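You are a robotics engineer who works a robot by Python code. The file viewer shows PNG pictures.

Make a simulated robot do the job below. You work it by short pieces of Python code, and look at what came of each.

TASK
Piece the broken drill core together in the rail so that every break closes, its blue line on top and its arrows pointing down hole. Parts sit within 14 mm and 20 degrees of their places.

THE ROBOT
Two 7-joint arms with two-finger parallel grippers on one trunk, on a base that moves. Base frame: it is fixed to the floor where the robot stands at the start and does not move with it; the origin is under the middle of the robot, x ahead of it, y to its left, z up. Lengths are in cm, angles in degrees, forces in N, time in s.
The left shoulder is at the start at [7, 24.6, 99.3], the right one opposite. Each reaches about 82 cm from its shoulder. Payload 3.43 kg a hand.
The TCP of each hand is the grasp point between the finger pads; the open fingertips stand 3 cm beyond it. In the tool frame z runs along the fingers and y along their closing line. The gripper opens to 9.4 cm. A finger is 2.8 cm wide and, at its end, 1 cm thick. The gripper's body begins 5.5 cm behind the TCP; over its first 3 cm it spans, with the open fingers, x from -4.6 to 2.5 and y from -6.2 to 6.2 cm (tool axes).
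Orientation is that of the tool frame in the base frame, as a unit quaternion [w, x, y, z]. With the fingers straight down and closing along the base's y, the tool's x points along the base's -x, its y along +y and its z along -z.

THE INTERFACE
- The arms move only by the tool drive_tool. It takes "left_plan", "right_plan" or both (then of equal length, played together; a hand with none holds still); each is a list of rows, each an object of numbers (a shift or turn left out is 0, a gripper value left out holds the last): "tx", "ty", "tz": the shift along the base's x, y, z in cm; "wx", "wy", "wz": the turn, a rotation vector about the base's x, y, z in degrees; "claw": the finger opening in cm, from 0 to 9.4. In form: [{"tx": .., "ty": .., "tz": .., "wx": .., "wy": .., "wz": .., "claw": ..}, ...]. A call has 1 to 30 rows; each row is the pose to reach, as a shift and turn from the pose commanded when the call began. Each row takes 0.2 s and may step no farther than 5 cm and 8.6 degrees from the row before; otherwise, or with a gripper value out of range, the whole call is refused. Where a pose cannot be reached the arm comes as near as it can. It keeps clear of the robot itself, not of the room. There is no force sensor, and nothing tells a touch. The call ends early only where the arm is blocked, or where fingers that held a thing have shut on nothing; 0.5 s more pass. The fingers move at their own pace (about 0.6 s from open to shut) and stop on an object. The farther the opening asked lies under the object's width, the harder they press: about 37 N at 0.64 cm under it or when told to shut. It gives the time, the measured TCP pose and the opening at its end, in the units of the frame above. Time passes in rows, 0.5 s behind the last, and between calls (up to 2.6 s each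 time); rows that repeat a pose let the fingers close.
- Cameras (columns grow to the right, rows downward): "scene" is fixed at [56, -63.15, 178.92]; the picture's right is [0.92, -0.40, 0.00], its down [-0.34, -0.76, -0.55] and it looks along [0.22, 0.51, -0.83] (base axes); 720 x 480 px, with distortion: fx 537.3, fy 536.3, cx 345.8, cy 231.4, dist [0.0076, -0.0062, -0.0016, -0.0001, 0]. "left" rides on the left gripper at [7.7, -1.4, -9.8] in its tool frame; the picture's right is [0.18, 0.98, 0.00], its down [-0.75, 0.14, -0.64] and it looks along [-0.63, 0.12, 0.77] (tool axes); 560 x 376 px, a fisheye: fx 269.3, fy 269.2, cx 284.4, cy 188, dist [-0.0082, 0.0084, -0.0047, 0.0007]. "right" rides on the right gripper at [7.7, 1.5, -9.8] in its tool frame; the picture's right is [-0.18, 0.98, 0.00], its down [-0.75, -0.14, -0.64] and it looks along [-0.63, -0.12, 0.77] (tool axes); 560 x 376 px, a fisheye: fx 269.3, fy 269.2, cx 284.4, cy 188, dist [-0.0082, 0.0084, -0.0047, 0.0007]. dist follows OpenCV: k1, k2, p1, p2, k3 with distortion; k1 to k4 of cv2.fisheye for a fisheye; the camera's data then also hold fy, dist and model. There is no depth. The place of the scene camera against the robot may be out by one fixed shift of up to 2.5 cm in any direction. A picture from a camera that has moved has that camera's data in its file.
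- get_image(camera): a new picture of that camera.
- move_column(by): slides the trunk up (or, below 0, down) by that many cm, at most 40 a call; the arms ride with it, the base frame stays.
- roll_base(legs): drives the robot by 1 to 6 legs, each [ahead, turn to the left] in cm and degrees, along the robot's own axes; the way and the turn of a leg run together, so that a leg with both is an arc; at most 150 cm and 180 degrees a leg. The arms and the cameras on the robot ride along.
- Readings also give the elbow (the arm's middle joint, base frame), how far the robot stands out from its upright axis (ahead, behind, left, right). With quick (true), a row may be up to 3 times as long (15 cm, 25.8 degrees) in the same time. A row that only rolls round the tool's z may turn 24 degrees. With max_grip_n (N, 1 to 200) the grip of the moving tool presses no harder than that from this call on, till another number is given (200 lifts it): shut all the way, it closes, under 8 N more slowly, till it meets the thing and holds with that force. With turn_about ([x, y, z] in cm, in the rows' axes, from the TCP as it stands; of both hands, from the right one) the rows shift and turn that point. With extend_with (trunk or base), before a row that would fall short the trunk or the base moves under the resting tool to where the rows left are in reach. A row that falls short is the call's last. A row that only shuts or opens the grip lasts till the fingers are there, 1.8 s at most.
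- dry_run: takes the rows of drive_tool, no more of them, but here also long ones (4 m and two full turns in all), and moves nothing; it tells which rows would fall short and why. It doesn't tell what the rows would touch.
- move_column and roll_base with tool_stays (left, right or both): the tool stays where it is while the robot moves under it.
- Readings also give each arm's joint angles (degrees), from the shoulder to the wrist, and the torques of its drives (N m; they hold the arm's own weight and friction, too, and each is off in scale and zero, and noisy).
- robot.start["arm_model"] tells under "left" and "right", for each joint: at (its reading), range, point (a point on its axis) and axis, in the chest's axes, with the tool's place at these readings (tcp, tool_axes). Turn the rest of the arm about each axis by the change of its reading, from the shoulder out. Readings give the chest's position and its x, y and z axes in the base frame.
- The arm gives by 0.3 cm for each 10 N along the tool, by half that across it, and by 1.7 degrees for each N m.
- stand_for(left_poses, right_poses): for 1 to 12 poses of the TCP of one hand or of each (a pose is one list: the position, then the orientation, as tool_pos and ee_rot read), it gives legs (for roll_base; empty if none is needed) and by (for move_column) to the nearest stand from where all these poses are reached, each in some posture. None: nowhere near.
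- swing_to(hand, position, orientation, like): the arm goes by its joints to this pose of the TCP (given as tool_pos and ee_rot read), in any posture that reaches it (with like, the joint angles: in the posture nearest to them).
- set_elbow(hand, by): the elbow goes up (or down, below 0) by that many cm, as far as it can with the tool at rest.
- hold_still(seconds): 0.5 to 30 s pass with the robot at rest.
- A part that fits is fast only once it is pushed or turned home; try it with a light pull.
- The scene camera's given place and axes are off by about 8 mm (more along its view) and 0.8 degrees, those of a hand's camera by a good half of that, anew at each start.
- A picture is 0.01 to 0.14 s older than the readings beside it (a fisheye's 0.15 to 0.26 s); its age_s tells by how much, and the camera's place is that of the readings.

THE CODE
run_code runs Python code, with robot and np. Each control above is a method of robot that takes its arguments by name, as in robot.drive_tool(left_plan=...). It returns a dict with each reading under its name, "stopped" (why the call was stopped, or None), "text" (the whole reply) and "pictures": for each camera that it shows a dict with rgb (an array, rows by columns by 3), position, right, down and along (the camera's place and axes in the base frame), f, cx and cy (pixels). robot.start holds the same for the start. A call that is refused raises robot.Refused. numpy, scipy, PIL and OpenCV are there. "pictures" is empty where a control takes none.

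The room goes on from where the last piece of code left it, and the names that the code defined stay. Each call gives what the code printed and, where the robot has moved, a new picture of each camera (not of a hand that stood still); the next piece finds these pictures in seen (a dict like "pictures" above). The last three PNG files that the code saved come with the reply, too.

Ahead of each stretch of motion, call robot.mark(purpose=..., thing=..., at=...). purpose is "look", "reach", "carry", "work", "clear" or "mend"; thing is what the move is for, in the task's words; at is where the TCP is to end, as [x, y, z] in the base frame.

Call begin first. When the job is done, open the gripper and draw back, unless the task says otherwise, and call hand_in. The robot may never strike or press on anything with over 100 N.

Request:
begin()

```text
The code runs in /workdir/runs/start0.
t: 0.0
left_tool_pos: [55.39, 15.69, 117.47]
left_ee_rot: [0.0, 0.0, 1.0, 0.001]
left_finger_gap: 9.41
left_joint angles: [143.7, -2.8, 19.7, 31.8, 49.7, -147.6, 73.6]
left_joint torques: [15.32, 2.1, -0.17, -5.95, 0.09, 0.04, -0.05]
left_elbow: [26.32, 22.42, 120.72]
right_tool_pos: [37.47, -20.16, 116.75]
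right_ee_rot: [0.001, -0.001, 1.0, 0.001]
right_finger_gap: 9.4
right_joint angles: [169.6, 36.4, 50.4, 92.5, 19.4, -137.1, 94.3]
right_joint torques: [8.74, -3.07, 5.11, -5.89, 0.03, 0.0, -0.03]
right_elbow: [13.39, -40.08, 123.28]
trunk travel left (down, up): [-57.3, 26.7]
robot x, y, heading: [0.2, 0.23, 0.0]
stands out: [60.9, 27.2, 30.9, 48.0]
chest position: [0.01, 0.01, 99.32]
chest axes: [[1.0, 0.0, -0.0001], [0.0, 1.0, 0.0001], [0.0001, -0.0001, 1.0]]
at 0 s; pictures: scene, right, left
```

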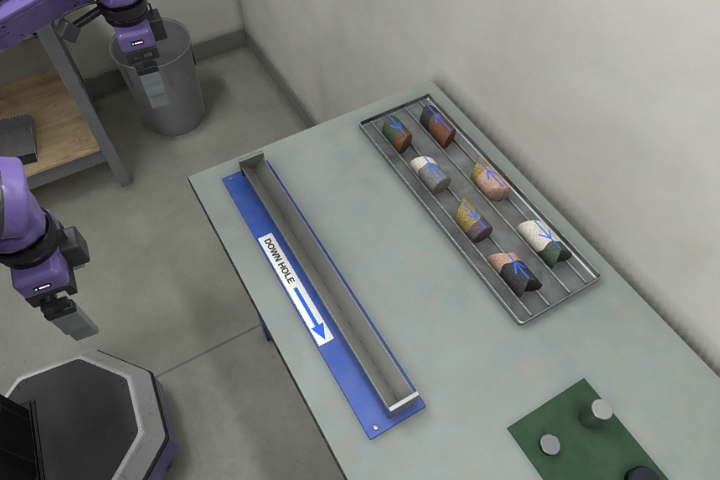

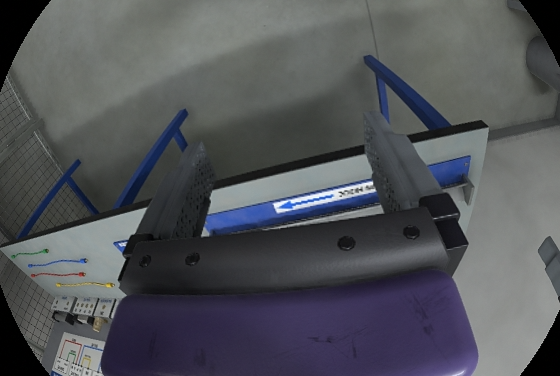

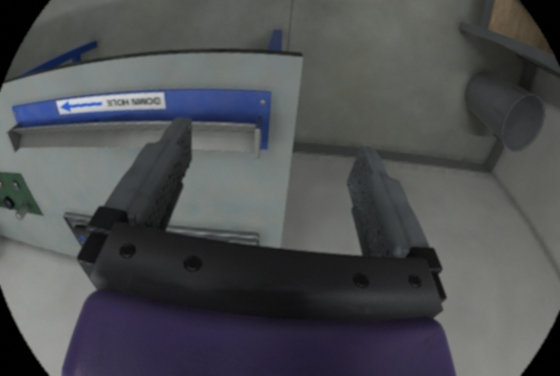

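```python
from PIL import Image
import cv2
S=robot.start
print(S.keys())
for k,v in S['pictures'].items():
    print(k,{a:b for a,b in v.items() if a!='rgb'})
print(S['arm_model'])
im=Image.fromarray(S['pictures']['scene']['rgb'])
im.crop((350,80,610,330)).resize((1300,1250),Image.LANCZOS).save('a.png')
im.crop((180,130,450,450)).resize((1080,1280),Image.LANCZOS).save('b.png')
```

```text
dict_keys(['stopped', 'text', 't', 'left_tool_pos', 'left_ee_rot', 'left_finger_gap', 'left_joint angles', 'left_joint torques', 'left_elbow', 'right_tool_pos', 'right_ee_rot', 'right_finger_gap', 'right_joint angles', 'right_joint torques', 'right_elbow', 'trunk travel left (down, up)', 'robot x, y, heading', 'stands out', 'chest position', 'chest axes', 'pictures', 'arm_model'])
scene {'position': array([ 56.  , -63.15, 178.92]), 'right': array([ 0.9151, -0.4033,  0.    ]), 'down': array([-0.3363, -0.7631, -0.5519]), 'along': array([ 0.2226,  0.505 , -0.8339]), 'f': 537.3, 'cx': 345.8, 'cy': 231.4, 'fy': 536.3, 'dist': array([ 0.0076, -0.0062, -0.0016, -0.0001,  0.    ]), 'model': 'radial', 'age_s': 0.023}
right {'position': array([ 29.67, -18.63, 126.45]), 'right': array([0.1827, 0.9831, 0.0014]), 'down': array([ 0.7521, -0.1407,  0.6438]), 'along': array([ 0.6332, -0.1165, -0.7652]), 'f': 269.3, 'cx': 284.4, 'cy': 188.0, 'fy': 269.2, 'dist': array([-0.0082,  0.0084, -0.0047,  0.0007]), 'model': 'fisheye', 'age_s': 0.213}
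left {'position': array([ 47.82,  14.09, 127.14]), 'right': array([-1.827e-01,  9.832e-01,  5.000e-04]), 'down': array([0.7537, 0.1398, 0.6422]), 'along': array([ 0.6313,  0.1177, -0.7665]), 'f': 269.3, 'cx': 284.4, 'cy': 188.0, 'fy': 269.2, 'dist': array([-0.0082,  0.0084, -0.0047,  0.0007]), 'model': 'fisheye', 'age_s': 0.235}
{'left': {'at': [143.69, -2.83, 19.73, 31.79, 49.72, -147.62, 73.58], 'range': [[-66.0, 170.0], [-23.0, 147.0], [-147.0, 147.0], [2.0, 144.0], [-164.0, 164.0], [-164.0, 164.0], [-172.0, 172.0]], 'point': [[6.99, 17.71, 0.01], [6.99, 24.63, 0.01], [12.12, 24.21, 7.0], [26.33, 22.2, 21.62], [34.97, 20.63, 28.42], [55.37, 15.63, 37.14], [55.37, 15.63, 31.64]], 'axis': [[0.0, -1.0, 0.0001], [-0.8059, 0.0, 0.592], [-0.5913, 0.0494, -0.8049], [0.2996, 0.9401, -0.1624], [-0.897, 0.2196, -0.3835], [-0.831, -0.2444, 0.4997], [-0.0006, -0.0002, 1.0]], 'slides': [False, False, False, False, False, False, False], 'tcp': [55.38, 15.63, 18.14], 'tool_axes': [[-1.0, 0.0005, -0.0005], [0.0005, 1.0, 0.0002], [0.0006, 0.0002, -1.0]]}, 'right': {'at': [169.6, 36.45, 50.4, 92.47, 19.4, -137.11, 94.29], 'range': [[-66.0, 170.0], [-23.0, 147.0], [-147.0, 147.0], [2.0, 144.0], [-164.0, 164.0], [-164.0, 164.0], [-172.0, 172.0]], 'point': [[6.99, -17.7, 0.01], [6.99, -24.62, 0.01], [8.25, -29.78, 6.88], [13.29, -39.98, 23.91], [21.33, -34.76, 29.52], [37.31, -20.1, 36.36], [37.32, -20.09, 30.86]], 'axis': [[0.0, -1.0, 0.0001], [0.9836, 0.0, -0.1804], [0.1451, -0.5941, 0.7912], [-0.6896, 0.5128, 0.5114], [0.7026, 0.6448, 0.3008], [0.8642, 0.0667, -0.4988], [0.0016, 0.0009, -1.0]], 'slides': [False, False, False, False, False, False, False], 'tcp': [37.34, -20.08, 17.36], 'tool_axes': [[-1.0, -0.0018, -0.0015], [-0.0018, 1.0, 0.0009], [0.0016, 0.0009, -1.0]]}}
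at 0 s; pictures: a.png, b.png
```

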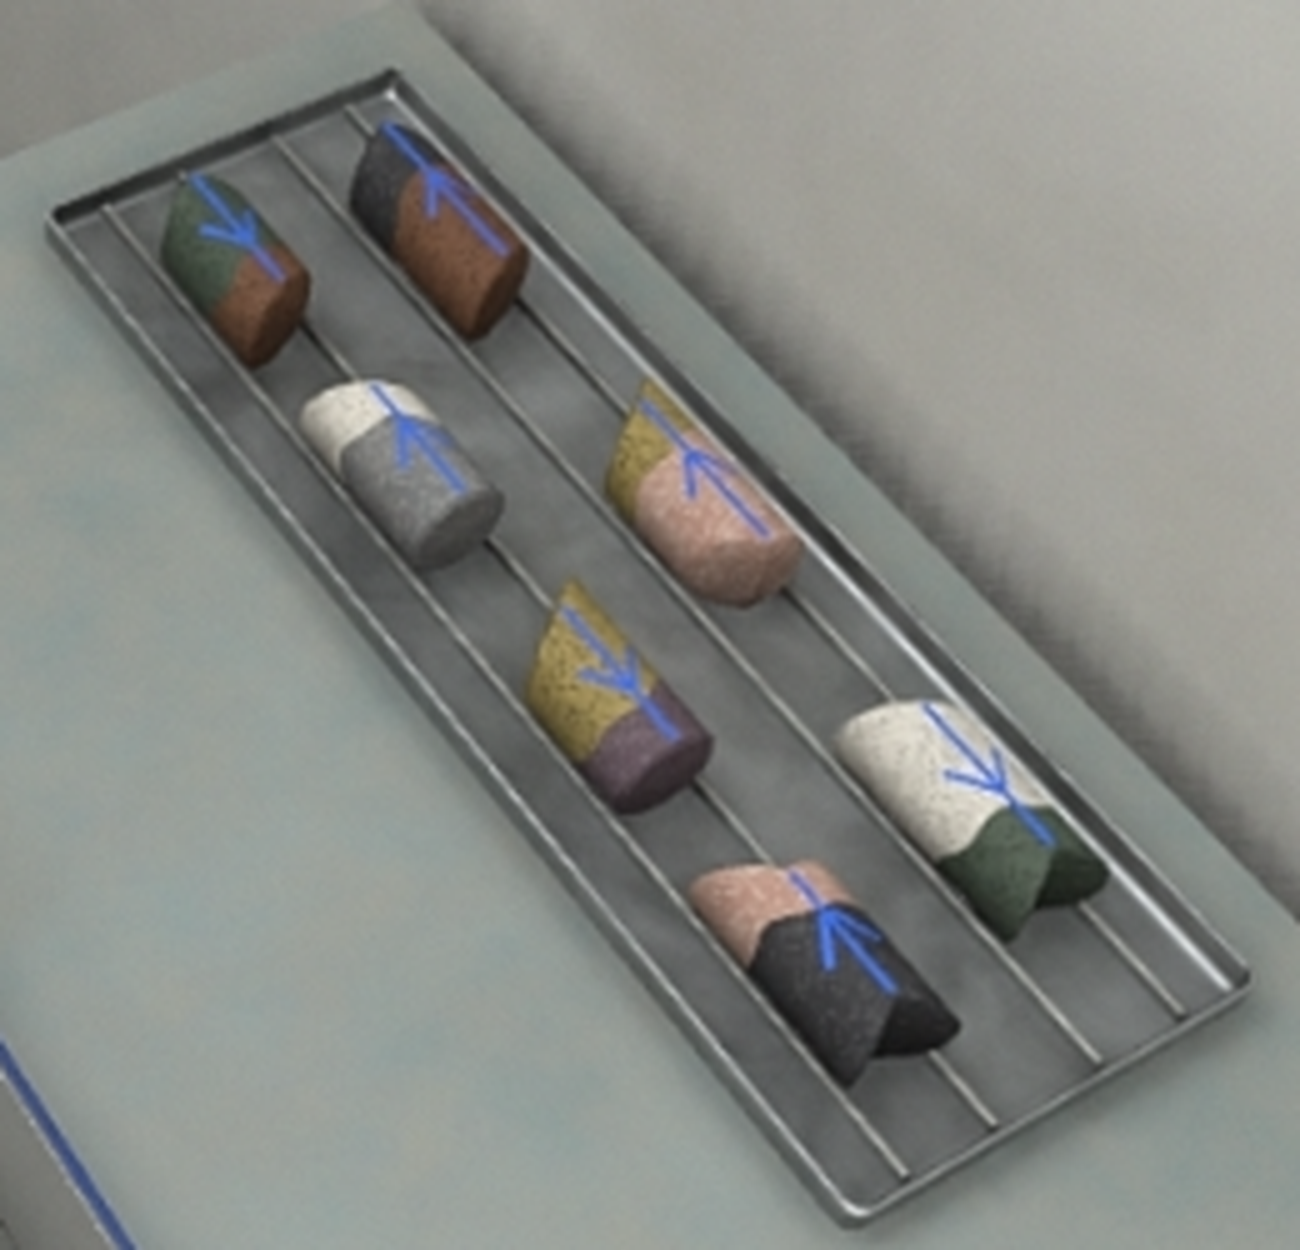

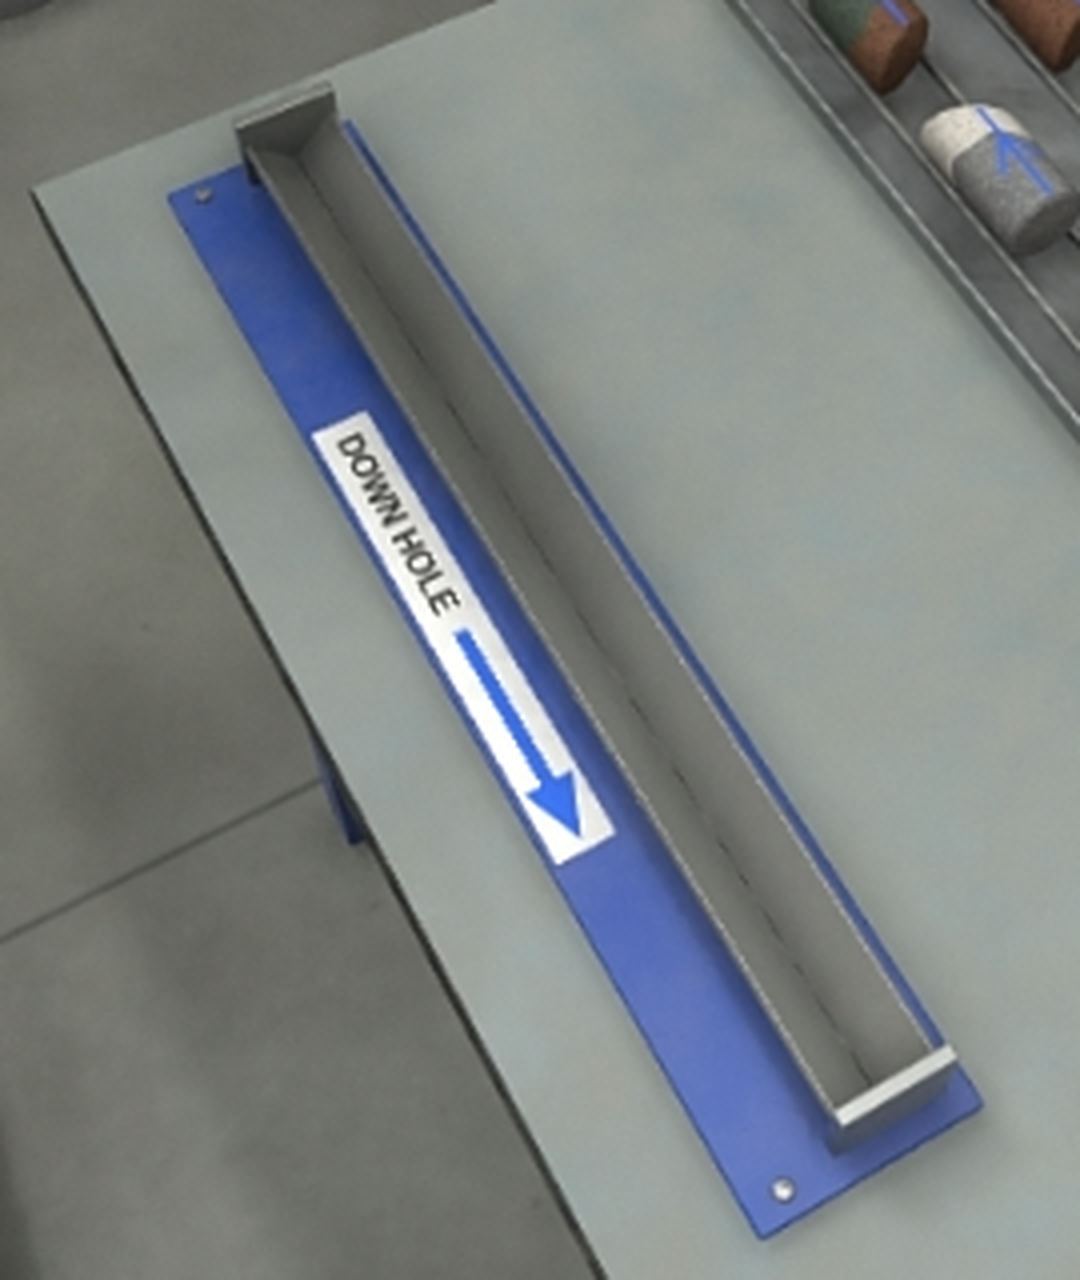

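```python
from scipy.spatial.transform import Rotation as Rot
from scipy.optimize import least_squares
def Kof(p): return np.array([[p['f'],0,p['cx']],[0,p['fy'],p['cy']],[0,0,1.]])
def Rof(p):
    R=np.array([p['right'],p['down'],p['along']],float).T
    u,s,vt=np.linalg.svd(R); return u@vt
def ray(p,uv):
    uv=np.array(uv,float).reshape(-1,1,2)
    if p['model']=='fisheye': n=cv2.fisheye.undistortPoints(uv,Kof(p),np.array(p['dist'],float))
    else: n=cv2.undistortPoints(uv,Kof(p),np.array(p['dist'],float))
    n=n.reshape(-1,2); d=np.c_[n,np.ones(len(n))]@Rof(p).T
    return d/np.linalg.norm(d,axis=1)[:,None]
def proj(p,P):
    P=np.array(P,float).reshape(-1,3); c=(P-p['position'])@Rof(p)
    k=np.array(p['dist'],float)
    if p['model']=='fisheye':
        r=np.hypot(c[:,0],c[:,1])+1e-12; th=np.arctan2(r,c[:,2]); td=th*(1+k[0]*th**2+k[1]*th**4+k[2]*th**6+k[3]*th**8)
        x=c[:,0]/r*td; y=c[:,1]/r*td
    else:
        a=c[:,0]/c[:,2]; b=c[:,1]/c[:,2]; r2=a*a+b*b; f=1+k[0]*r2+k[1]*r2**2+k[4]*r2**3
        x=a*f+2*k[2]*a*b+k[3]*(r2+2*a*a); y=b*f+k[2]*(r2+2*b*b)+2*k[3]*a*b
    return np.c_[x*p['f']+p['cx'],y*p['fy']+p['cy']]
def onz(p,uv,z):
    d=ray(p,uv); t=(z-p['position'][2])/d[:,2]; return p['position']+d*t[:,None]
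def tri(obs):
    A=np.zeros((3,3)); b=np.zeros(3); L=[]
    for p,uv in obs:
        d=ray(p,uv)[0]; M=np.eye(3)-np.outer(d,d); A+=M; b+=M@p['position']; L.append((M,p['position']))
    X=np.linalg.solve(A,b); return X,[round(float(np.linalg.norm(M@(X-o))),2) for M,o in L]
from PIL import ImageDraw
def crop(p,box,s,name,grid=10,pts=None):
    im=Image.fromarray(p['rgb']).crop(box).resize(((box[2]-box[0])*s,(box[3]-box[1])*s),Image.BICUBIC)
    d=ImageDraw.Draw(im)
    for x in range((box[0]//grid+1)*grid,box[2],grid):
        X=(x-box[0]+.5)*s; d.line([X,0,X,8],fill='yellow'); d.text((X-8,10),str(x),fill='yellow')
    for y in range((box[1]//grid+1)*grid,box[3],grid):
        Y=(y-box[1]+.5)*s; d.line([0,Y,8,Y],fill='yellow'); d.text((10,Y-5),str(y),fill='yellow')
    if pts is not None:
        for u,v in pts:
            X=(u-box[0]+.5)*s;Y=(v-box[1]+.5)*s; d.ellipse([X-1.5,Y-1.5,X+1.5,Y+1.5],fill='red')
    im.save(name)
P0=S['pictures']
crop(P0['left'],(0,30,320,260),4,'a.png',20)
crop(P0['right'],(260,100,520,260),5,'b.png',20)
crop(P0['scene'],(170,130,300,220),10,'c.png',10)
```

```text
at 0 s; pictures: a.png, b.png, c.png
```

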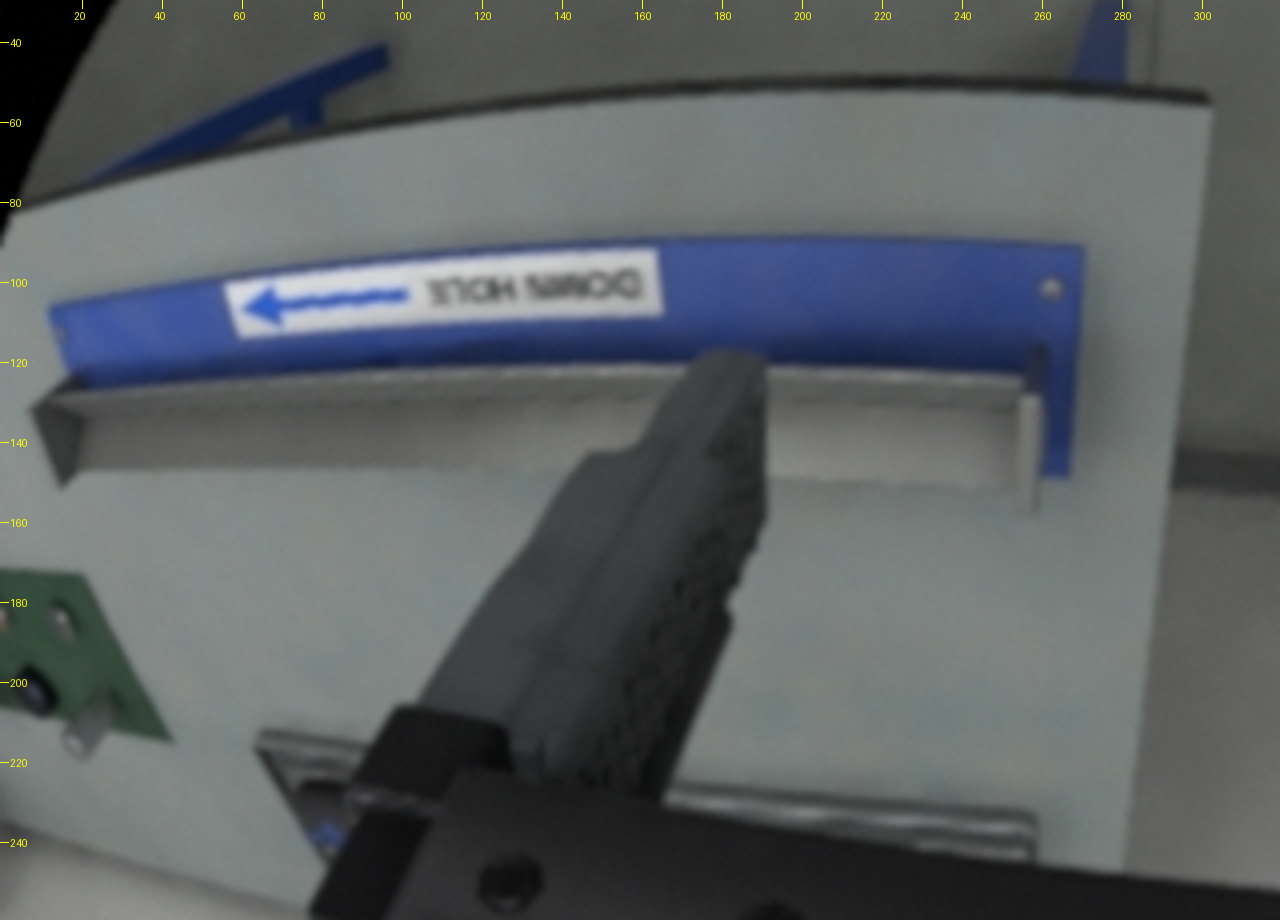

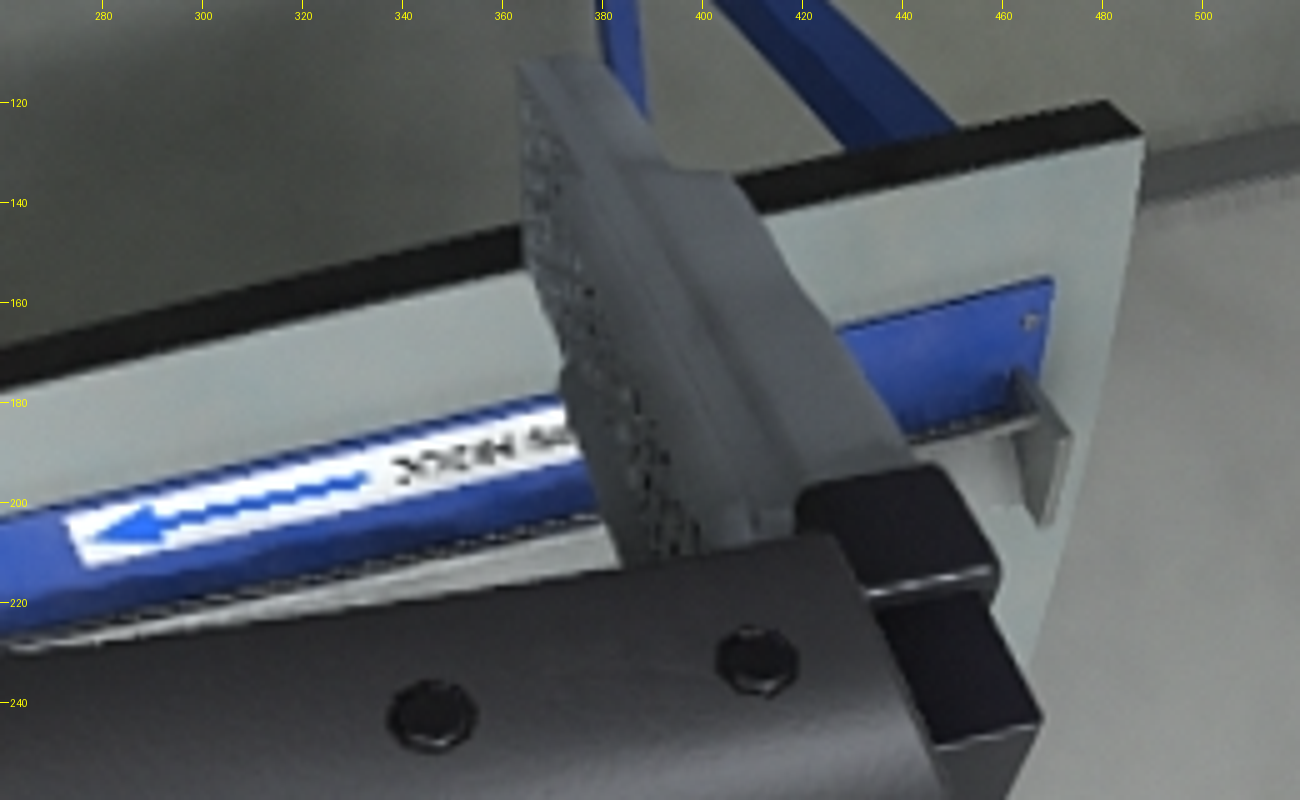

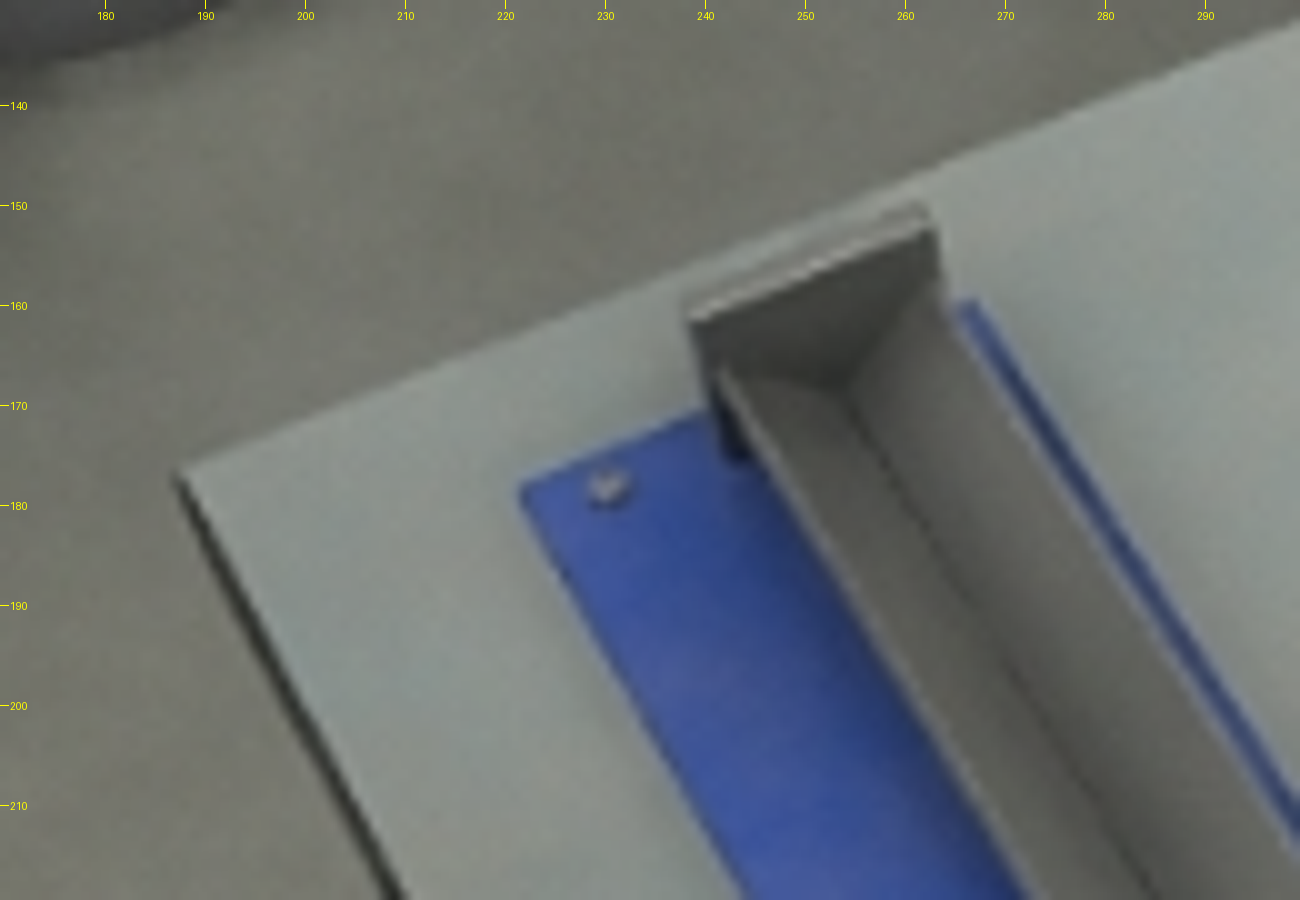

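```python
sc,L0,R0=P0['scene'],P0['left'],P0['right']
feat={
'tablecorner':dict(s=(187.8,176.7),l=(302,55.6),r=(487.8,126.2)),
'platecorner':dict(s=(221.3,178),l=(270.5,90.8),r=(470,155.2)),
'screw':dict(s=(230.2,178.2),l=(262.3,101.5),r=(465.6,163.8)),
'stop_near_in':dict(s=(238.3,161.6),l=(254.5,128),r=(472,186.8)),
'stop_far_in':dict(s=(263,152),l=(253.6,157.5),r=(467.5,205)),
'lab_dn_near':dict(s=(180+558/4-.5,130+865/4-.5),l=(55.5,100.3),r=(272,202.7)),
'lab_dn_far':dict(s=(180+615/4-.5,130+832/4-.5),l=(59.3,114),r=(276.3,213)),
'lab_up_near':dict(s=(180+312/4-.5,130+433/4-.5),l=(163.3,91.6)),
'lab_up_far':dict(s=(180+366/4-.5,130+411/4-.5),l=(165.3,108)),
'plate_dn':dict(s=(180+762/4-.5,130+1238/4-.5),l=(11.8,106.3)),
'tray_up_near':dict(s=(350+48/5-.5,80+217/5-.5),l=(258,233.5)),
'tray_dn_near':dict(s=(350+850/5-.5,80+1220/5-.5),l=(63.5,215)),
'green':dict(s=(584,378),l=(43,215)),
}
for k,v in feat.items():
    o=[({'s':sc,'l':L0,'r':R0}[a],uv) for a,uv in v.items()]
    X,e=tri(o); print(k,X.round(2),e, tri(o[1:])[0].round(2) if len(o)==3 else '', tri(o[:2])[0].round(2))
crop(P0['scene'],(340,360,440,450),10,'c.png',10)
crop(P0['scene'],(0,0,220,360),3,'a.png',20,proj(sc,[S['left_tool_pos'],S['right_tool_pos']]+[np.array(S[h+'_tool_pos'])+[0,s*4.7,-3] for h in('left','right') for s in(1,-1)]))
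```

```text
tablecorner [54.76 18.36 87.29] [0.82, 0.73, 0.9] [55.24 18.52 85.89] [54.85 17.88 89.15]
platecorner [61.14 14.8  87.72] [0.74, 0.61, 0.9] [61.59 14.8  86.58] [61.14 14.51 89.22]
screw [62.91 13.81 88.08] [0.63, 0.64, 0.85] [63.42 13.82 87.01] [62.9  13.56 89.42]
stop_near_in [65.34 13.43 92.69] [0.67, 0.62, 0.9] [65.75 13.37 91.84] [65.28 13.16 93.98]
stop_far_in [70.78 14.01 92.49] [0.75, 0.52, 0.86] [70.91 13.83 91.94] [70.69 13.72 93.62]
lab_dn_near [ 66.21 -28.1   87.06] [0.09, 0.55, 0.52] [ 66.2  -28.03  87.14] [ 66.33 -28.26  87.46]
lab_dn_far [ 69.2  -27.75  87.15] [0.1, 0.57, 0.49] [ 69.3  -27.78  87.1 ] [ 69.3  -27.86  87.56]
lab_up_near [63.5  -2.5  88.35] [0.16, 0.16]  [63.5  -2.5  88.35]
lab_up_far [66.43 -2.26 88.25] [0.16, 0.16]  [66.43 -2.26 88.25]
plate_dn [ 68.03 -46.26  86.74] [0.29, 0.29]  [ 68.03 -46.26  86.74]
tray_up_near [94.46 17.08 88.69] [0.78, 0.78]  [94.46 17.08 88.69]
tray_dn_near [101.16 -39.27  87.94] [0.04, 0.04]  [101.16 -39.27  87.94]
green [106.06 -52.21  86.66] [0.15, 0.15]  [106.06 -52.21  86.66]
at 0 s; pictures: c.png, a.png
```

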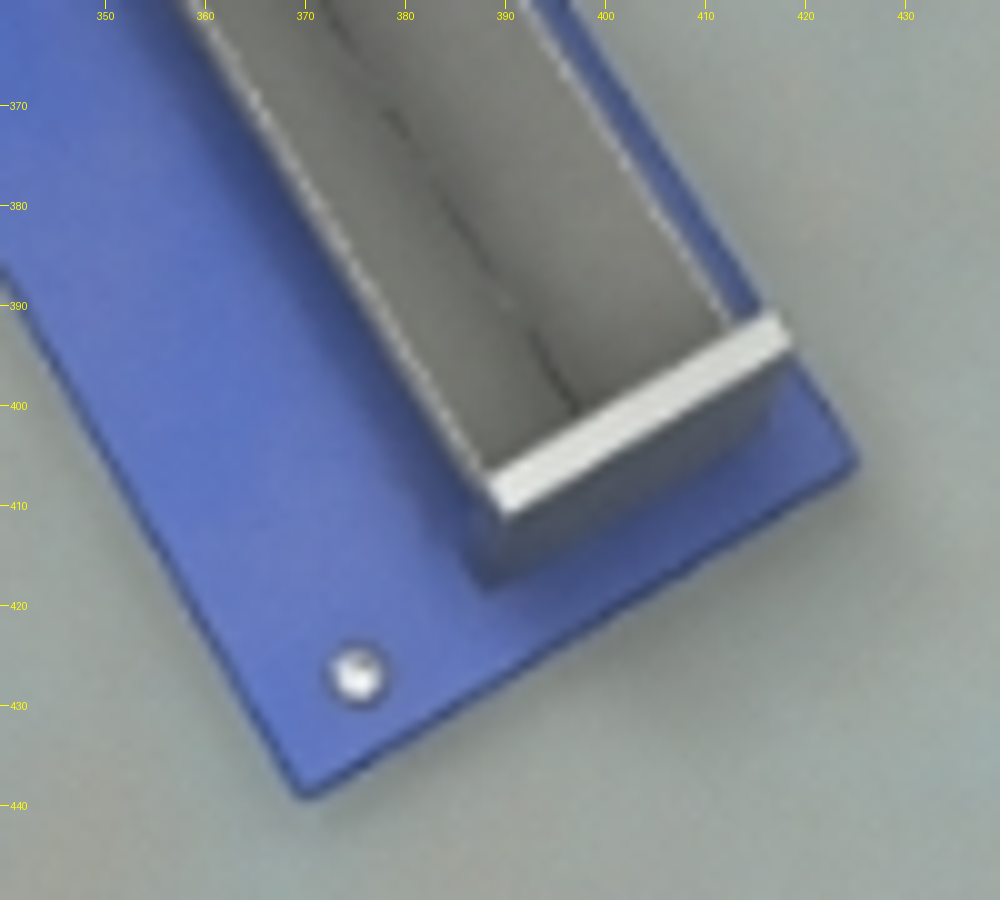

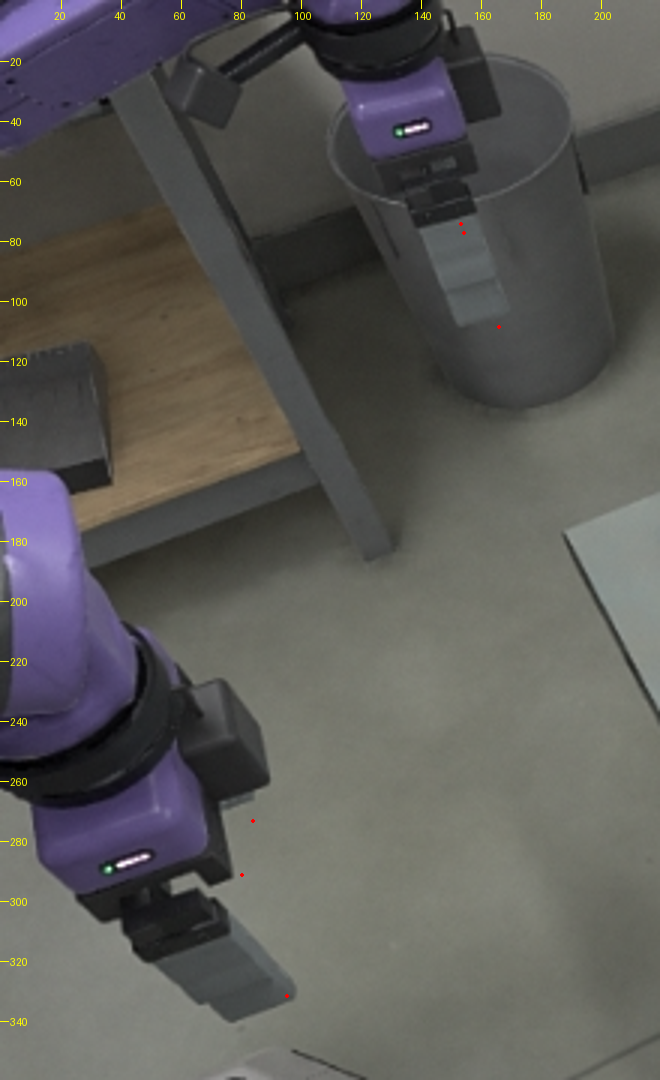

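```python
def a5(x,y): return (350+x/5-.5,80+y/5-.5)
lines={'A':[(195,176),(282,279)],'B':[(505,251),(386,123)],'C':[(463,493),(375,383)],'D':[(767,535),(644,402)],'E':[(565,607),(675,737)],'F':[(926,704),(1052,843)],'G':[(893,991),(792,872)]}
for k,v in lines.items():
    q=onz(sc,[a5(*u) for u in v],92.3); d=q[1]-q[0]
    print(k,q.round(1).tolist(),q.mean(0).round(1),np.linalg.norm(d).round(2),np.degrees(np.arctan2(d[1],d[0])).round(1))
print('tray',onz(sc,[a5(48,217),a5(392,72),a5(1250,975),a5(850,1220)],88.5).round(1))
print('table edge',onz(sc,[(187.8,176.7),(347,479),(434,78),(719,378)],87).round(1))
print('stops',onz(sc,[(238.3,161.6),(263,152),(388.2,407.7),(416.5,390.5)],92.3).round(1))
for z in (20,30,40): print('base',z,onz(sc,[(20,378),(97,350),(153,373),(170,440),(150,479)],z).round(1).tolist())
print('leg feet R',onz(R0,[(366,57),(184,110),(78,161)],0).round(1))
print('leg feet L',onz(L0,[(277,30),(96,42)],0).round(1))
print('leg scene',onz(sc,[(269,340)],0).round(1))
crop(R0,(0,0,560,376),2,'a.png',20)
crop(L0,(0,0,560,376),2,'b.png',20)
crop(sc,(0,320,300,480),4,'c.png',20)
```

```text
A [[100.7, 14.3, 92.3], [101.4, 7.1, 92.3]] [101.   10.7  92.3] 7.25 -84.6
B [[111.1, 4.7, 92.3], [110.2, 13.9, 92.3]] [110.7   9.3  92.3] 9.26 95.9
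C [[102.7, -6.6, 92.3], [102.2, 0.2, 92.3]] [102.5  -3.2  92.3] 6.8 93.9
D [[113.0, -13.6, 92.3], [112.1, -5.4, 92.3]] [112.5  -9.5  92.3] 8.24 95.7
E [[103.5, -13.4, 92.3], [104.2, -20.6, 92.3]] [103.9 -17.   92.3] 7.22 -84.6
F [[114.0, -23.2, 92.3], [114.7, -30.5, 92.3]] [114.3 -26.9  92.3] 7.32 -85.0
G [[105.5, -33.5, 92.3], [105.0, -27.6, 92.3]] [105.2 -30.6  92.3] 5.83 95.4
tray [[ 95.2  18.1  88.5]
 [114.5  20.2  88.5]
 [120.6 -37.1  88.5]
 [100.8 -39.4  88.5]]
table edge [[ 54.6  19.7  87. ]
 [ 61.8 -50.4  87. ]
 [119.7  26.1  87. ]
 [127.4 -61.6  87. ]]
stops [[ 65.5  14.7  92.3]
 [ 71.1  15.1  92.3]
 [ 71.7 -44.2  92.3]
 [ 77.1 -43.6  92.3]]
base 20 [[-12.3, 24.0, 20.0], [10.3, 23.7, 20.0], [24.5, 9.5, 20.0], [24.5, -11.6, 20.0], [17.2, -19.5, 20.0]]
base 30 [[-8.0, 18.5, 30.0], [13.1, 18.3, 30.0], [26.4, 5.0, 30.0], [26.5, -14.9, 30.0], [19.6, -22.2, 30.0]]
base 40 [[-3.7, 13.1, 40.0], [16.0, 12.8, 40.0], [28.4, 0.4, 40.0], [28.5, -18.1, 40.0], [22.1, -25.0, 40.0]]
leg feet R [[  61.6   15.     0. ]
 [  71.9  -80.    -0. ]
 [  83.3 -175.7   -0. ]]
leg feet L [[ 62.1  13.4   0. ]
 [ 72.3 -81.8   0. ]]
leg scene [[60.5 14.   0. ]]
at 0 s; pictures: a.png, b.png, c.png
```

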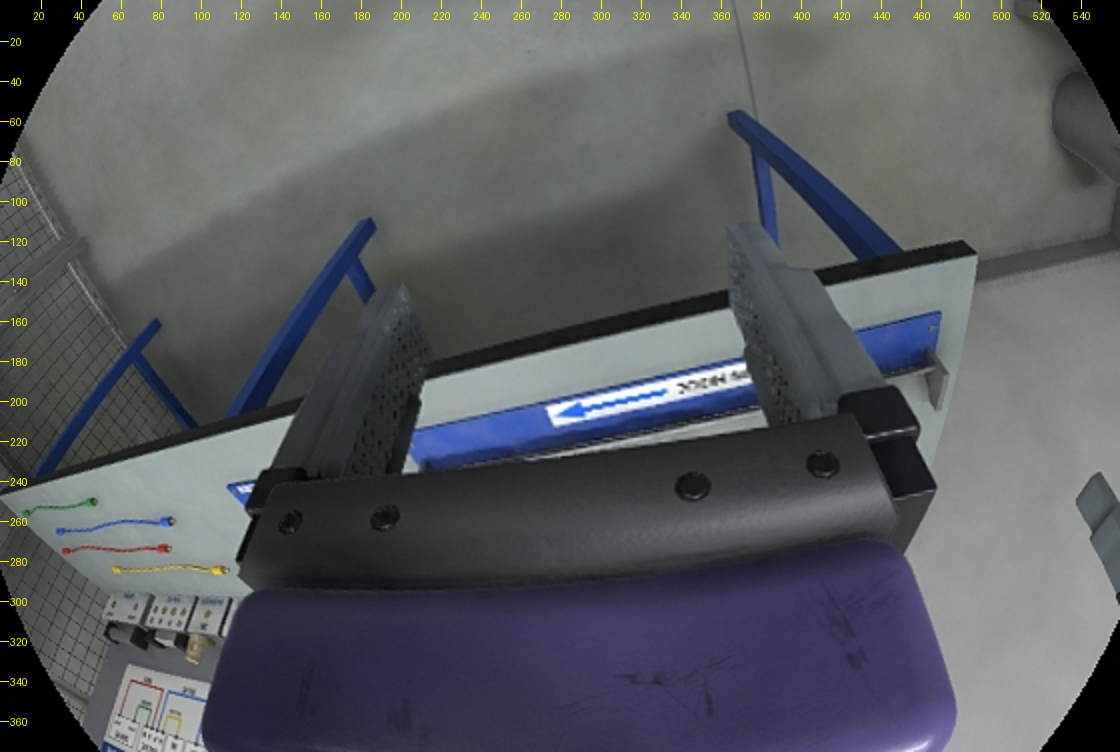

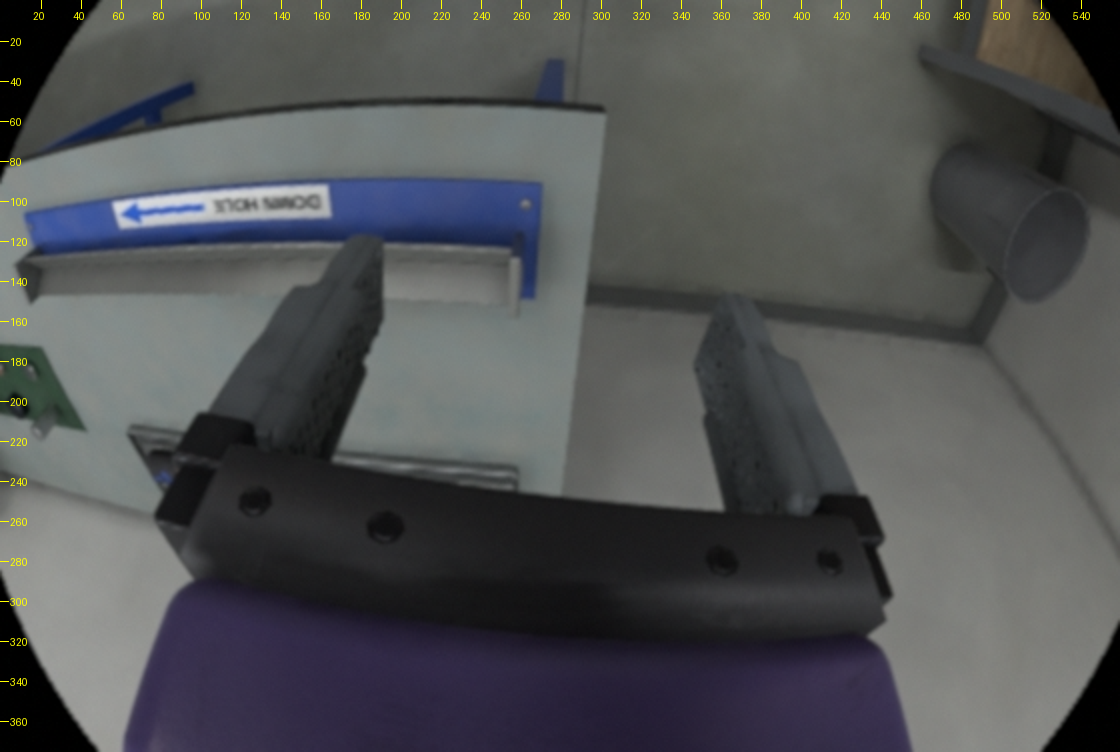

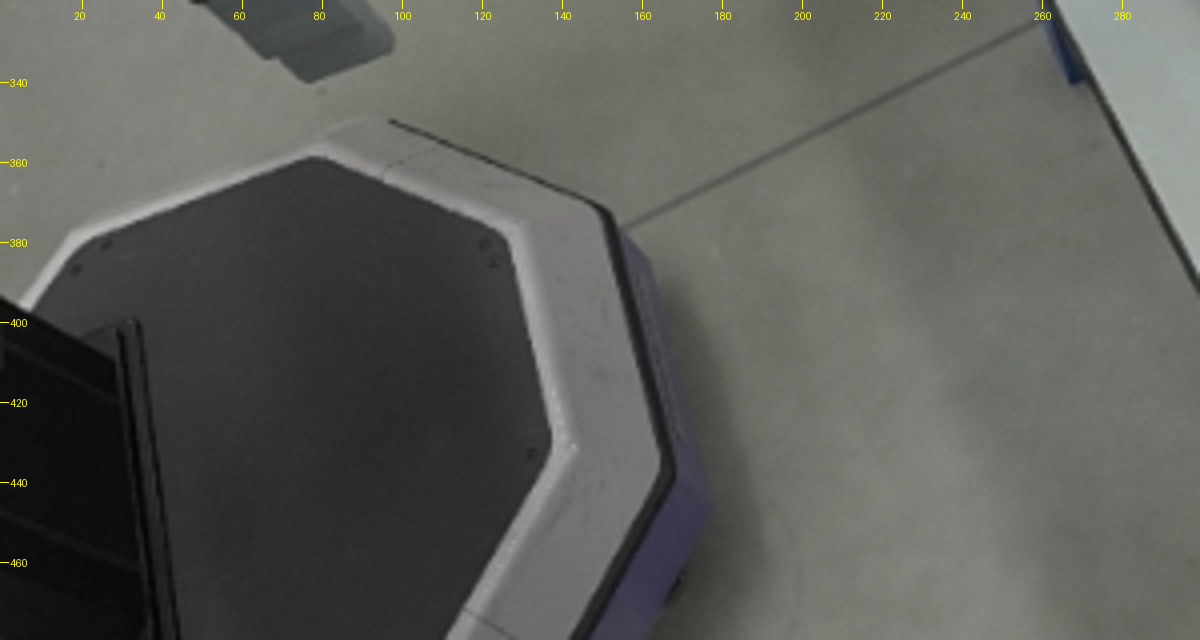

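```python
AM=S['arm_model']
def fk(h,q,full=False):
    m=AM[h]; R=np.eye(3); t=np.zeros(3); pts=[];axs=[]
    for i in range(7):
        p=np.array(m['point'][i]); a=np.array(m['axis'][i]); a=a/np.linalg.norm(a)
        pts.append(R@p+t); axs.append(R@a)
        Ri=cv2.Rodrigues(a*np.radians(q[i]-m['at'][i]))[0]
        t=t+R@(p-Ri@p); R=R@Ri
    T=np.array(m['tool_axes']).T
    if full: return R@np.array(m['tcp'])+t,R@T,np.array(pts),np.array(axs)
    return R@np.array(m['tcp'])+t,R@T
Rdown=np.diag([-1.,1,-1])
def Rz(a): return Rot.from_euler('z',a,degrees=True).as_matrix()
def Rx(a): return Rot.from_euler('x',a,degrees=True).as_matrix()
def Ry(a): return Rot.from_euler('y',a,degrees=True).as_matrix()
def q2R(q): return Rot.from_quat([q[1],q[2],q[3],q[0]]).as_matrix()
def R2q(R):
    q=Rot.from_matrix(R).as_quat(); return [float(q[3]),float(q[0]),float(q[1]),float(q[2])]
TH=6.0
def W(u,v,z): return Rz(TH)@np.array([u,v,z],float)
def pose(u,v,z,yaw): return [float(x) for x in W(u,v,z)]+R2q(Rz(TH+yaw)@Rdown)
pk={'A':(101.6,.1),'B':(111,-2.3),'C':(101.6,-13.9),'D':(111,-21.2),'E':(101.6,-27.8),'F':(111,-38.7),'G':(101.6,-41.4)}
pl={'C':4,'F':-3.5,'A':-11,'B':-19,'G':-27,'D':-34.5,'E':-42}
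import time
for Ls,Rs in (('CAB','FGDE'),('CFABGD',''),('','CFABGD'),('CFAB','GDE')):
    lp=[pose(*pk[k],92.5,90) for k in Ls]+[pose(69.5,pl[k],93.5,90) for k in Ls]
    rp=[pose(*pk[k],92.5,90) for k in Rs]+[pose(69.5,pl[k],93.5,90) for k in Rs]
    t0=time.time()
    try:
        kw={}
        if lp: kw['left_poses']=lp
        if rp: kw['right_poses']=rp
        r=robot.stand_for(**kw); print(Ls,Rs,r['text'] if r else r,time.time()-t0)
    except Exception as e: print(Ls,Rs,e)
r=robot.dry_run(right_plan=[dict(tx=-12,ty=0,tz=-35,wz=90)]); print(r)
```

```text
CAB FGDE legs: None
by: None 0.15430998802185059
CFABGD  legs: None
by: None 0.12275028228759766
 CFABGD legs: None
by: None 0.12368440628051758
CFAB GDE legs: None
by: None 0.14452528953552246
{'stopped': None, 'text': 'right hand would fall short: row 1 (row 1: joint 4 at its end (1 is at the shoulder); short by 11.0 cm and 27.0 degrees; the last pose is in reach with the trunk moved by -20.0 cm; with extend_with the robot looks for a place from which the rows are in reach)', 'right hand would fall short': 'row 1 (row 1: joint 4 at its end (1 is at the shoulder); short by 11.0 cm and 27.0 degrees; the last pose is in reach with the trunk moved by -20.0 cm; with extend_with the robot looks for a place from which the rows are in reach)', 'pictures': {}}
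at 0 s; pictures: scene
```

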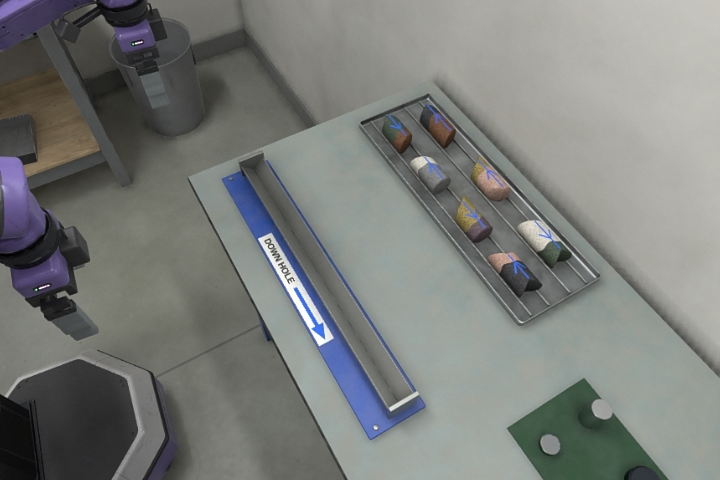

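```python
def rod(a,t):
    return cv2.Rodrigues(np.array(a,float)*t)[0]
def ik(h,p,R,q0,iters=80,marg=2):
    q=np.array(q0,float); lim=np.array(AM[h]['range'])
    for it in range(iters):
        pp,RR,pts,axs=fk(h,q,True)
        e=np.r_[p-pp,20*cv2.Rodrigues(R@RR.T)[0].ravel()]
        if np.linalg.norm(e)<.03: return q,True
        J=np.r_[np.cross(axs,pp-pts).T,20*axs.T]
        w=np.ones(7)
        for _ in range(2):
            Jw=J*w
            dq=np.degrees(Jw.T@np.linalg.solve(Jw@Jw.T+1.0*np.eye(6),e))
            bad=((q+dq<lim[:,0]+marg)&(q<=lim[:,0]+marg+1e-6))|((q+dq>lim[:,1]-marg)&(q>=lim[:,1]-marg-1e-6))
            if not bad.any(): break
            w[bad]=0
        m=np.abs(dq).max()
        if m>20: dq*=20/m
        q=np.clip(q+dq,lim[:,0]+marg,lim[:,1]-marg)
    return q,False
for h in('left','right'):
    for q4 in (2,10,20,30,60,90,120,144):
        q=[0,0,0,q4,0,0,0]; p,R,pts,axs=fk(h,q,True)
        print(h,q4,np.linalg.norm(pts[5]-pts[1]).round(2),pts[3].round(1),pts[5].round(1),p.round(1))
    print(R.round(2))
rng=np.random.default_rng(0)
def sols(h,p,R,n=12):
    lim=np.array(AM[h]['range']); out=[]
    for i in range(n):
        q,ok=ik(h,np.array(p,float),R,rng.uniform(lim[:,0],lim[:,1]),40)
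        if ok: out.append(q)
    return out
for dz in (-5,-19,-33):
    print('dz',dz)
    for x in range(70,14,-5):
        print(x,''.join('%3d'%len(sols('right',[x,y,dz],Rz(90)@Rdown,8)) for y in range(30,-81,-10)))
```

```text
left 2 62.49 [  4.   24.6 -28.9] [  5.8  24.6 -62.5] [  5.2  24.6 -81.5]
left 10 62.68 [  4.   24.6 -28.9] [  1.1  24.6 -62.4] [ -2.2  24.6 -81.1]
left 20 62.48 [  4.   24.6 -28.9] [ -4.6  24.6 -61.4] [-11.1  24.6 -79.2]
left 30 61.82 [  4.   24.6 -28.9] [-10.1  24.6 -59.4] [-19.6  24.6 -75.8]
left 60 57.05 [  4.   24.6 -28.9] [-23.5  24.6 -48.2] [-39.9  24.6 -57.7]
left 90 48.42 [  4.   24.6 -28.9] [-29.4  24.6 -31.9] [-48.4  24.6 -31.9]
left 120 36.54 [  4.   24.6 -28.9] [-26.4  24.6 -14.8] [-42.9  24.6  -5.3]
left 144 25.28 [  4.   24.6 -28.9] [-18.   24.6  -3.6] [-29.2  24.6  11.7]
[[ 0.81  0.   -0.59]
 [ 0.    1.    0.  ]
 [ 0.59 -0.    0.81]]
right 2 62.49 [  4.  -24.6 -28.9] [  5.8 -24.6 -62.5] [  5.2 -24.6 -81.5]
right 10 62.67 [  4.  -24.6 -28.9] [  1.2 -24.6 -62.4] [ -2.1 -24.6 -81.1]
right 20 62.48 [  4.  -24.6 -28.9] [ -4.6 -24.6 -61.4] [-11.1 -24.6 -79.2]
right 30 61.81 [  4.  -24.6 -28.9] [-10.1 -24.6 -59.4] [-19.6 -24.6 -75.8]
right 60 57.04 [  4.  -24.6 -28.9] [-23.4 -24.6 -48.2] [-39.9 -24.6 -57.7]
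right 90 48.42 [  4.  -24.6 -28.9] [-29.4 -24.6 -31.9] [-48.4 -24.6 -31.9]
right 120 36.54 [  4.  -24.6 -28.9] [-26.4 -24.6 -14.8] [-42.9 -24.6  -5.3]
right 144 25.29 [  4.  -24.6 -28.9] [-18.  -24.6  -3.6] [-29.2 -24.6  11.7]
[[ 0.81  0.   -0.59]
 [-0.    1.   -0.  ]
 [ 0.59  0.    0.81]]
dz -5
70   0  0  0  0  0  0  0  0  0  0  0  0
65   0  0  0  0  5  5  6  3  0  0  0  0
60   0  0  0  4  6  1  4  5  4  0  0  0
55   0  0  2  2  4  4  2  4  4  4  0  0
50   0  0  4  3  3  5  5  4  6  3  0  0
45   0  0  5  3  6  3  2  3  6  5  5  0
40   0  3  3  2  3  4  5  5  5  6  6  0
35   0  4  4  4  3  2  2  4  6  4  6  0
30   0  2  3  3  6  3  4  4  3  5  5  3
25   0  2  5  4  2  0  0  1  2  4  4  5
20   0  1  3  3  0  0  0  0  0  3  4  6
15   0  2  2  1  0  0  0  0  5  3  2  3
dz -19
70   0  0  0  0  0  0  0  0  0  0  0  0
65   0  0  0  0  2  5  5  4  0  0  0  0
60   0  0  0  6  6  3  6  6  3  0  0  0
55   0  0  4  5  3  7  6  5  6  5  0  0
50   0  0  4  3  4  4  6  4  4  5  2  0
45   0  0  4  3  4  4  7  4  4  7  6  0
40   0  4  4  3  3  6  5  3  7  6  8  0
35   0  1  2  2  4  5  3  3  5  7  8  6
30   0  0  3  3  3  0  0  5  6  7  5  8
25   0  4  3  2  0  0  0  0  7  5  7  6
20   0  0  5  2  0  0  0  0  3  5  4  4
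15   0  0  5  0  0  0  0  0  2  3  4  4
dz -33
70   0  0  0  0  0  0  0  0  0  0  0  0
65   0  0  0  0  5  5  3  8  0  0  0  0
60   0  0  0  2  1  5  5  6  4  0  0  0
55   0  0  3  2  4  5  5  5  3  5  0  0
50   0  0  5  5  4  4  4  4  6  4  0  0
45   0  0  4  4  5  4  5  6  5  6  5  0
40   0  4  3  5  6  4  6  6  4  6  3  0
35   0  6  4  3  5  6  3  7  7  6  6  0
30   0  2  3  5  3  5  2  4  8  4  5  5
25   0  2  4  4  0  0  0  4  7  6  8  4
20   0  4  1  3  0  0  0  0  6  7  7  4
15   0  1  3  3  0  0  0  0  7  6  6  6
at 0 s; pictures: none, as the robot has not moved
```

```python
def rel(u,v,z,al,st):
    u0,v0,psi,cz=st
    return Rz(-psi)@np.array([u-u0,v-v0,z-cz]), al-psi
def emu(seq):
    rows=[]; p0=np.array(S['right_tool_pos'])-np.array(S['chest position']); pa,aa=p0,0
    for p,a in seq:
        n=max(1,int(np.ceil(abs(a-aa)/100)))
        for i in range(1,n+1):
            pp=pa+(p-pa)*i/n; a_=aa+(a-aa)*i/n; d=pp-p0
            rows.append(dict(tx=float(d[0]),ty=float(d[1]),tz=float(d[2]),wz=float((a_+180)%360-180)))
        pa,aa=p,a
    try: return len(rows),robot.dry_run(right_plan=rows)['text']
    except Exception as e: return str(e)
u0,v0,cz=34.5,-10,115
plan={'C':(28,28),'F':(28,28),'A':(28,15),'B':(40,0),'G':(0,0),'D':(28,0),'E':(0,0)}
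for k,(p1,p2) in plan.items():
    opts=[(90,270),(-90,90),(90,-90),(270,90)] if k in 'CBGD' else [(90,90),(-90,-90),(270,270)]
    for a1,a2 in opts:
        s1=(u0,v0,p1,cz); s2=(u0,v0,p2,cz)
        seq=[rel(*pk[k],100,a1,s1),rel(*pk[k],92,a1,s1),rel(*pk[k],100,a1,s1),rel(69.5,pl[k]-2,100,a2,s2),rel(69.5,pl[k]-2,93.5,a2,s2),rel(69.5,pl[k],93.5,a2,s2)]
        print(k,a1,a2,emu(seq))
print(onz(sc,[(176,443),(163,385)],5),onz(sc,[(176,443),(163,385)],12))
print(onz(R0,[(363.5,56.5),(370,55)],0),onz(L0,[(274,30),(281.5,30)],0))
```

```text
C 90 270 (7, 'every row is in reach')
C -90 90 (8, 'every row is in reach')
C 90 -90 (7, 'every row is in reach')
C 270 90 (9, 'every row is in reach')
F 90 90 (6, 'every row is in reach')
F -90 -90 (7, 'every row is in reach')
F 270 270 (8, 'every row is in reach')
A 90 90 (6, 'every row is in reach')
A -90 -90 (7, 'every row is in reach')
A 270 270 (8, 'every row is in reach')
B 90 270 (8, 'every row is in reach')
B -90 90 (9, 'every row is in reach')
B 90 -90 (7, 'every row is in reach')
B 270 90 (9, 'every row is in reach')
G 90 270 (7, "right hand would fall short: row 4 (row 4: the arm would meet the robot's body; short by 0.2 cm and 4.0 degrees; another posture of the arm reaches the last pose; with extend_with the robot looks for a place from which the rows are in reach)")
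G -90 90 (7, 'every row is in reach')
G 90 -90 (7, 'every row is in reach')
G 270 90 (9, "right hand would fall short: row 2, 3, 6 (row 2: the arm would meet the robot's body; short by 0.8 cm and 13.0 degrees; another posture of the arm reaches the last pose; with extend_with the robot looks for a place from which the rows are in reach)")
D 90 270 (8, "right hand would fall short: row 6 (row 6: the arm would meet the robot's body; short by 2.1 cm and 13.0 degrees; another posture of the arm reaches the last pose; with extend_with the robot looks for a place from which the rows are in reach)")
D -90 90 (9, 'every row is in reach')
D 90 -90 (7, 'every row is in reach')
D 270 90 (9, 'every row is in reach')
E 90 90 (6, 'every row is in reach')
E -90 -90 (6, 'every row is in reach')
E 270 270 (8, "right hand would fall short: row 2, 3 (row 2: the arm would meet the robot's body; short by 1.5 cm and 28.0 degrees; another posture of the arm reaches the last pose; with extend_with the robot looks for a place from which the rows are in reach)")
[[23.05250927 -8.39884747  5.        ]
 [23.5725612  11.08392624  5.        ]] [[ 24.37859273 -10.60249321  12.        ]
 [ 24.87771341   8.09613022  12.        ]]
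[[61.25025733 13.73471171  0.        ]
 [60.76049239 17.03263186  0.        ]] [[62.33814591 12.09925366  0.        ]
 [61.7551575  15.41733249  0.        ]]
at 0 s; pictures: scene
```

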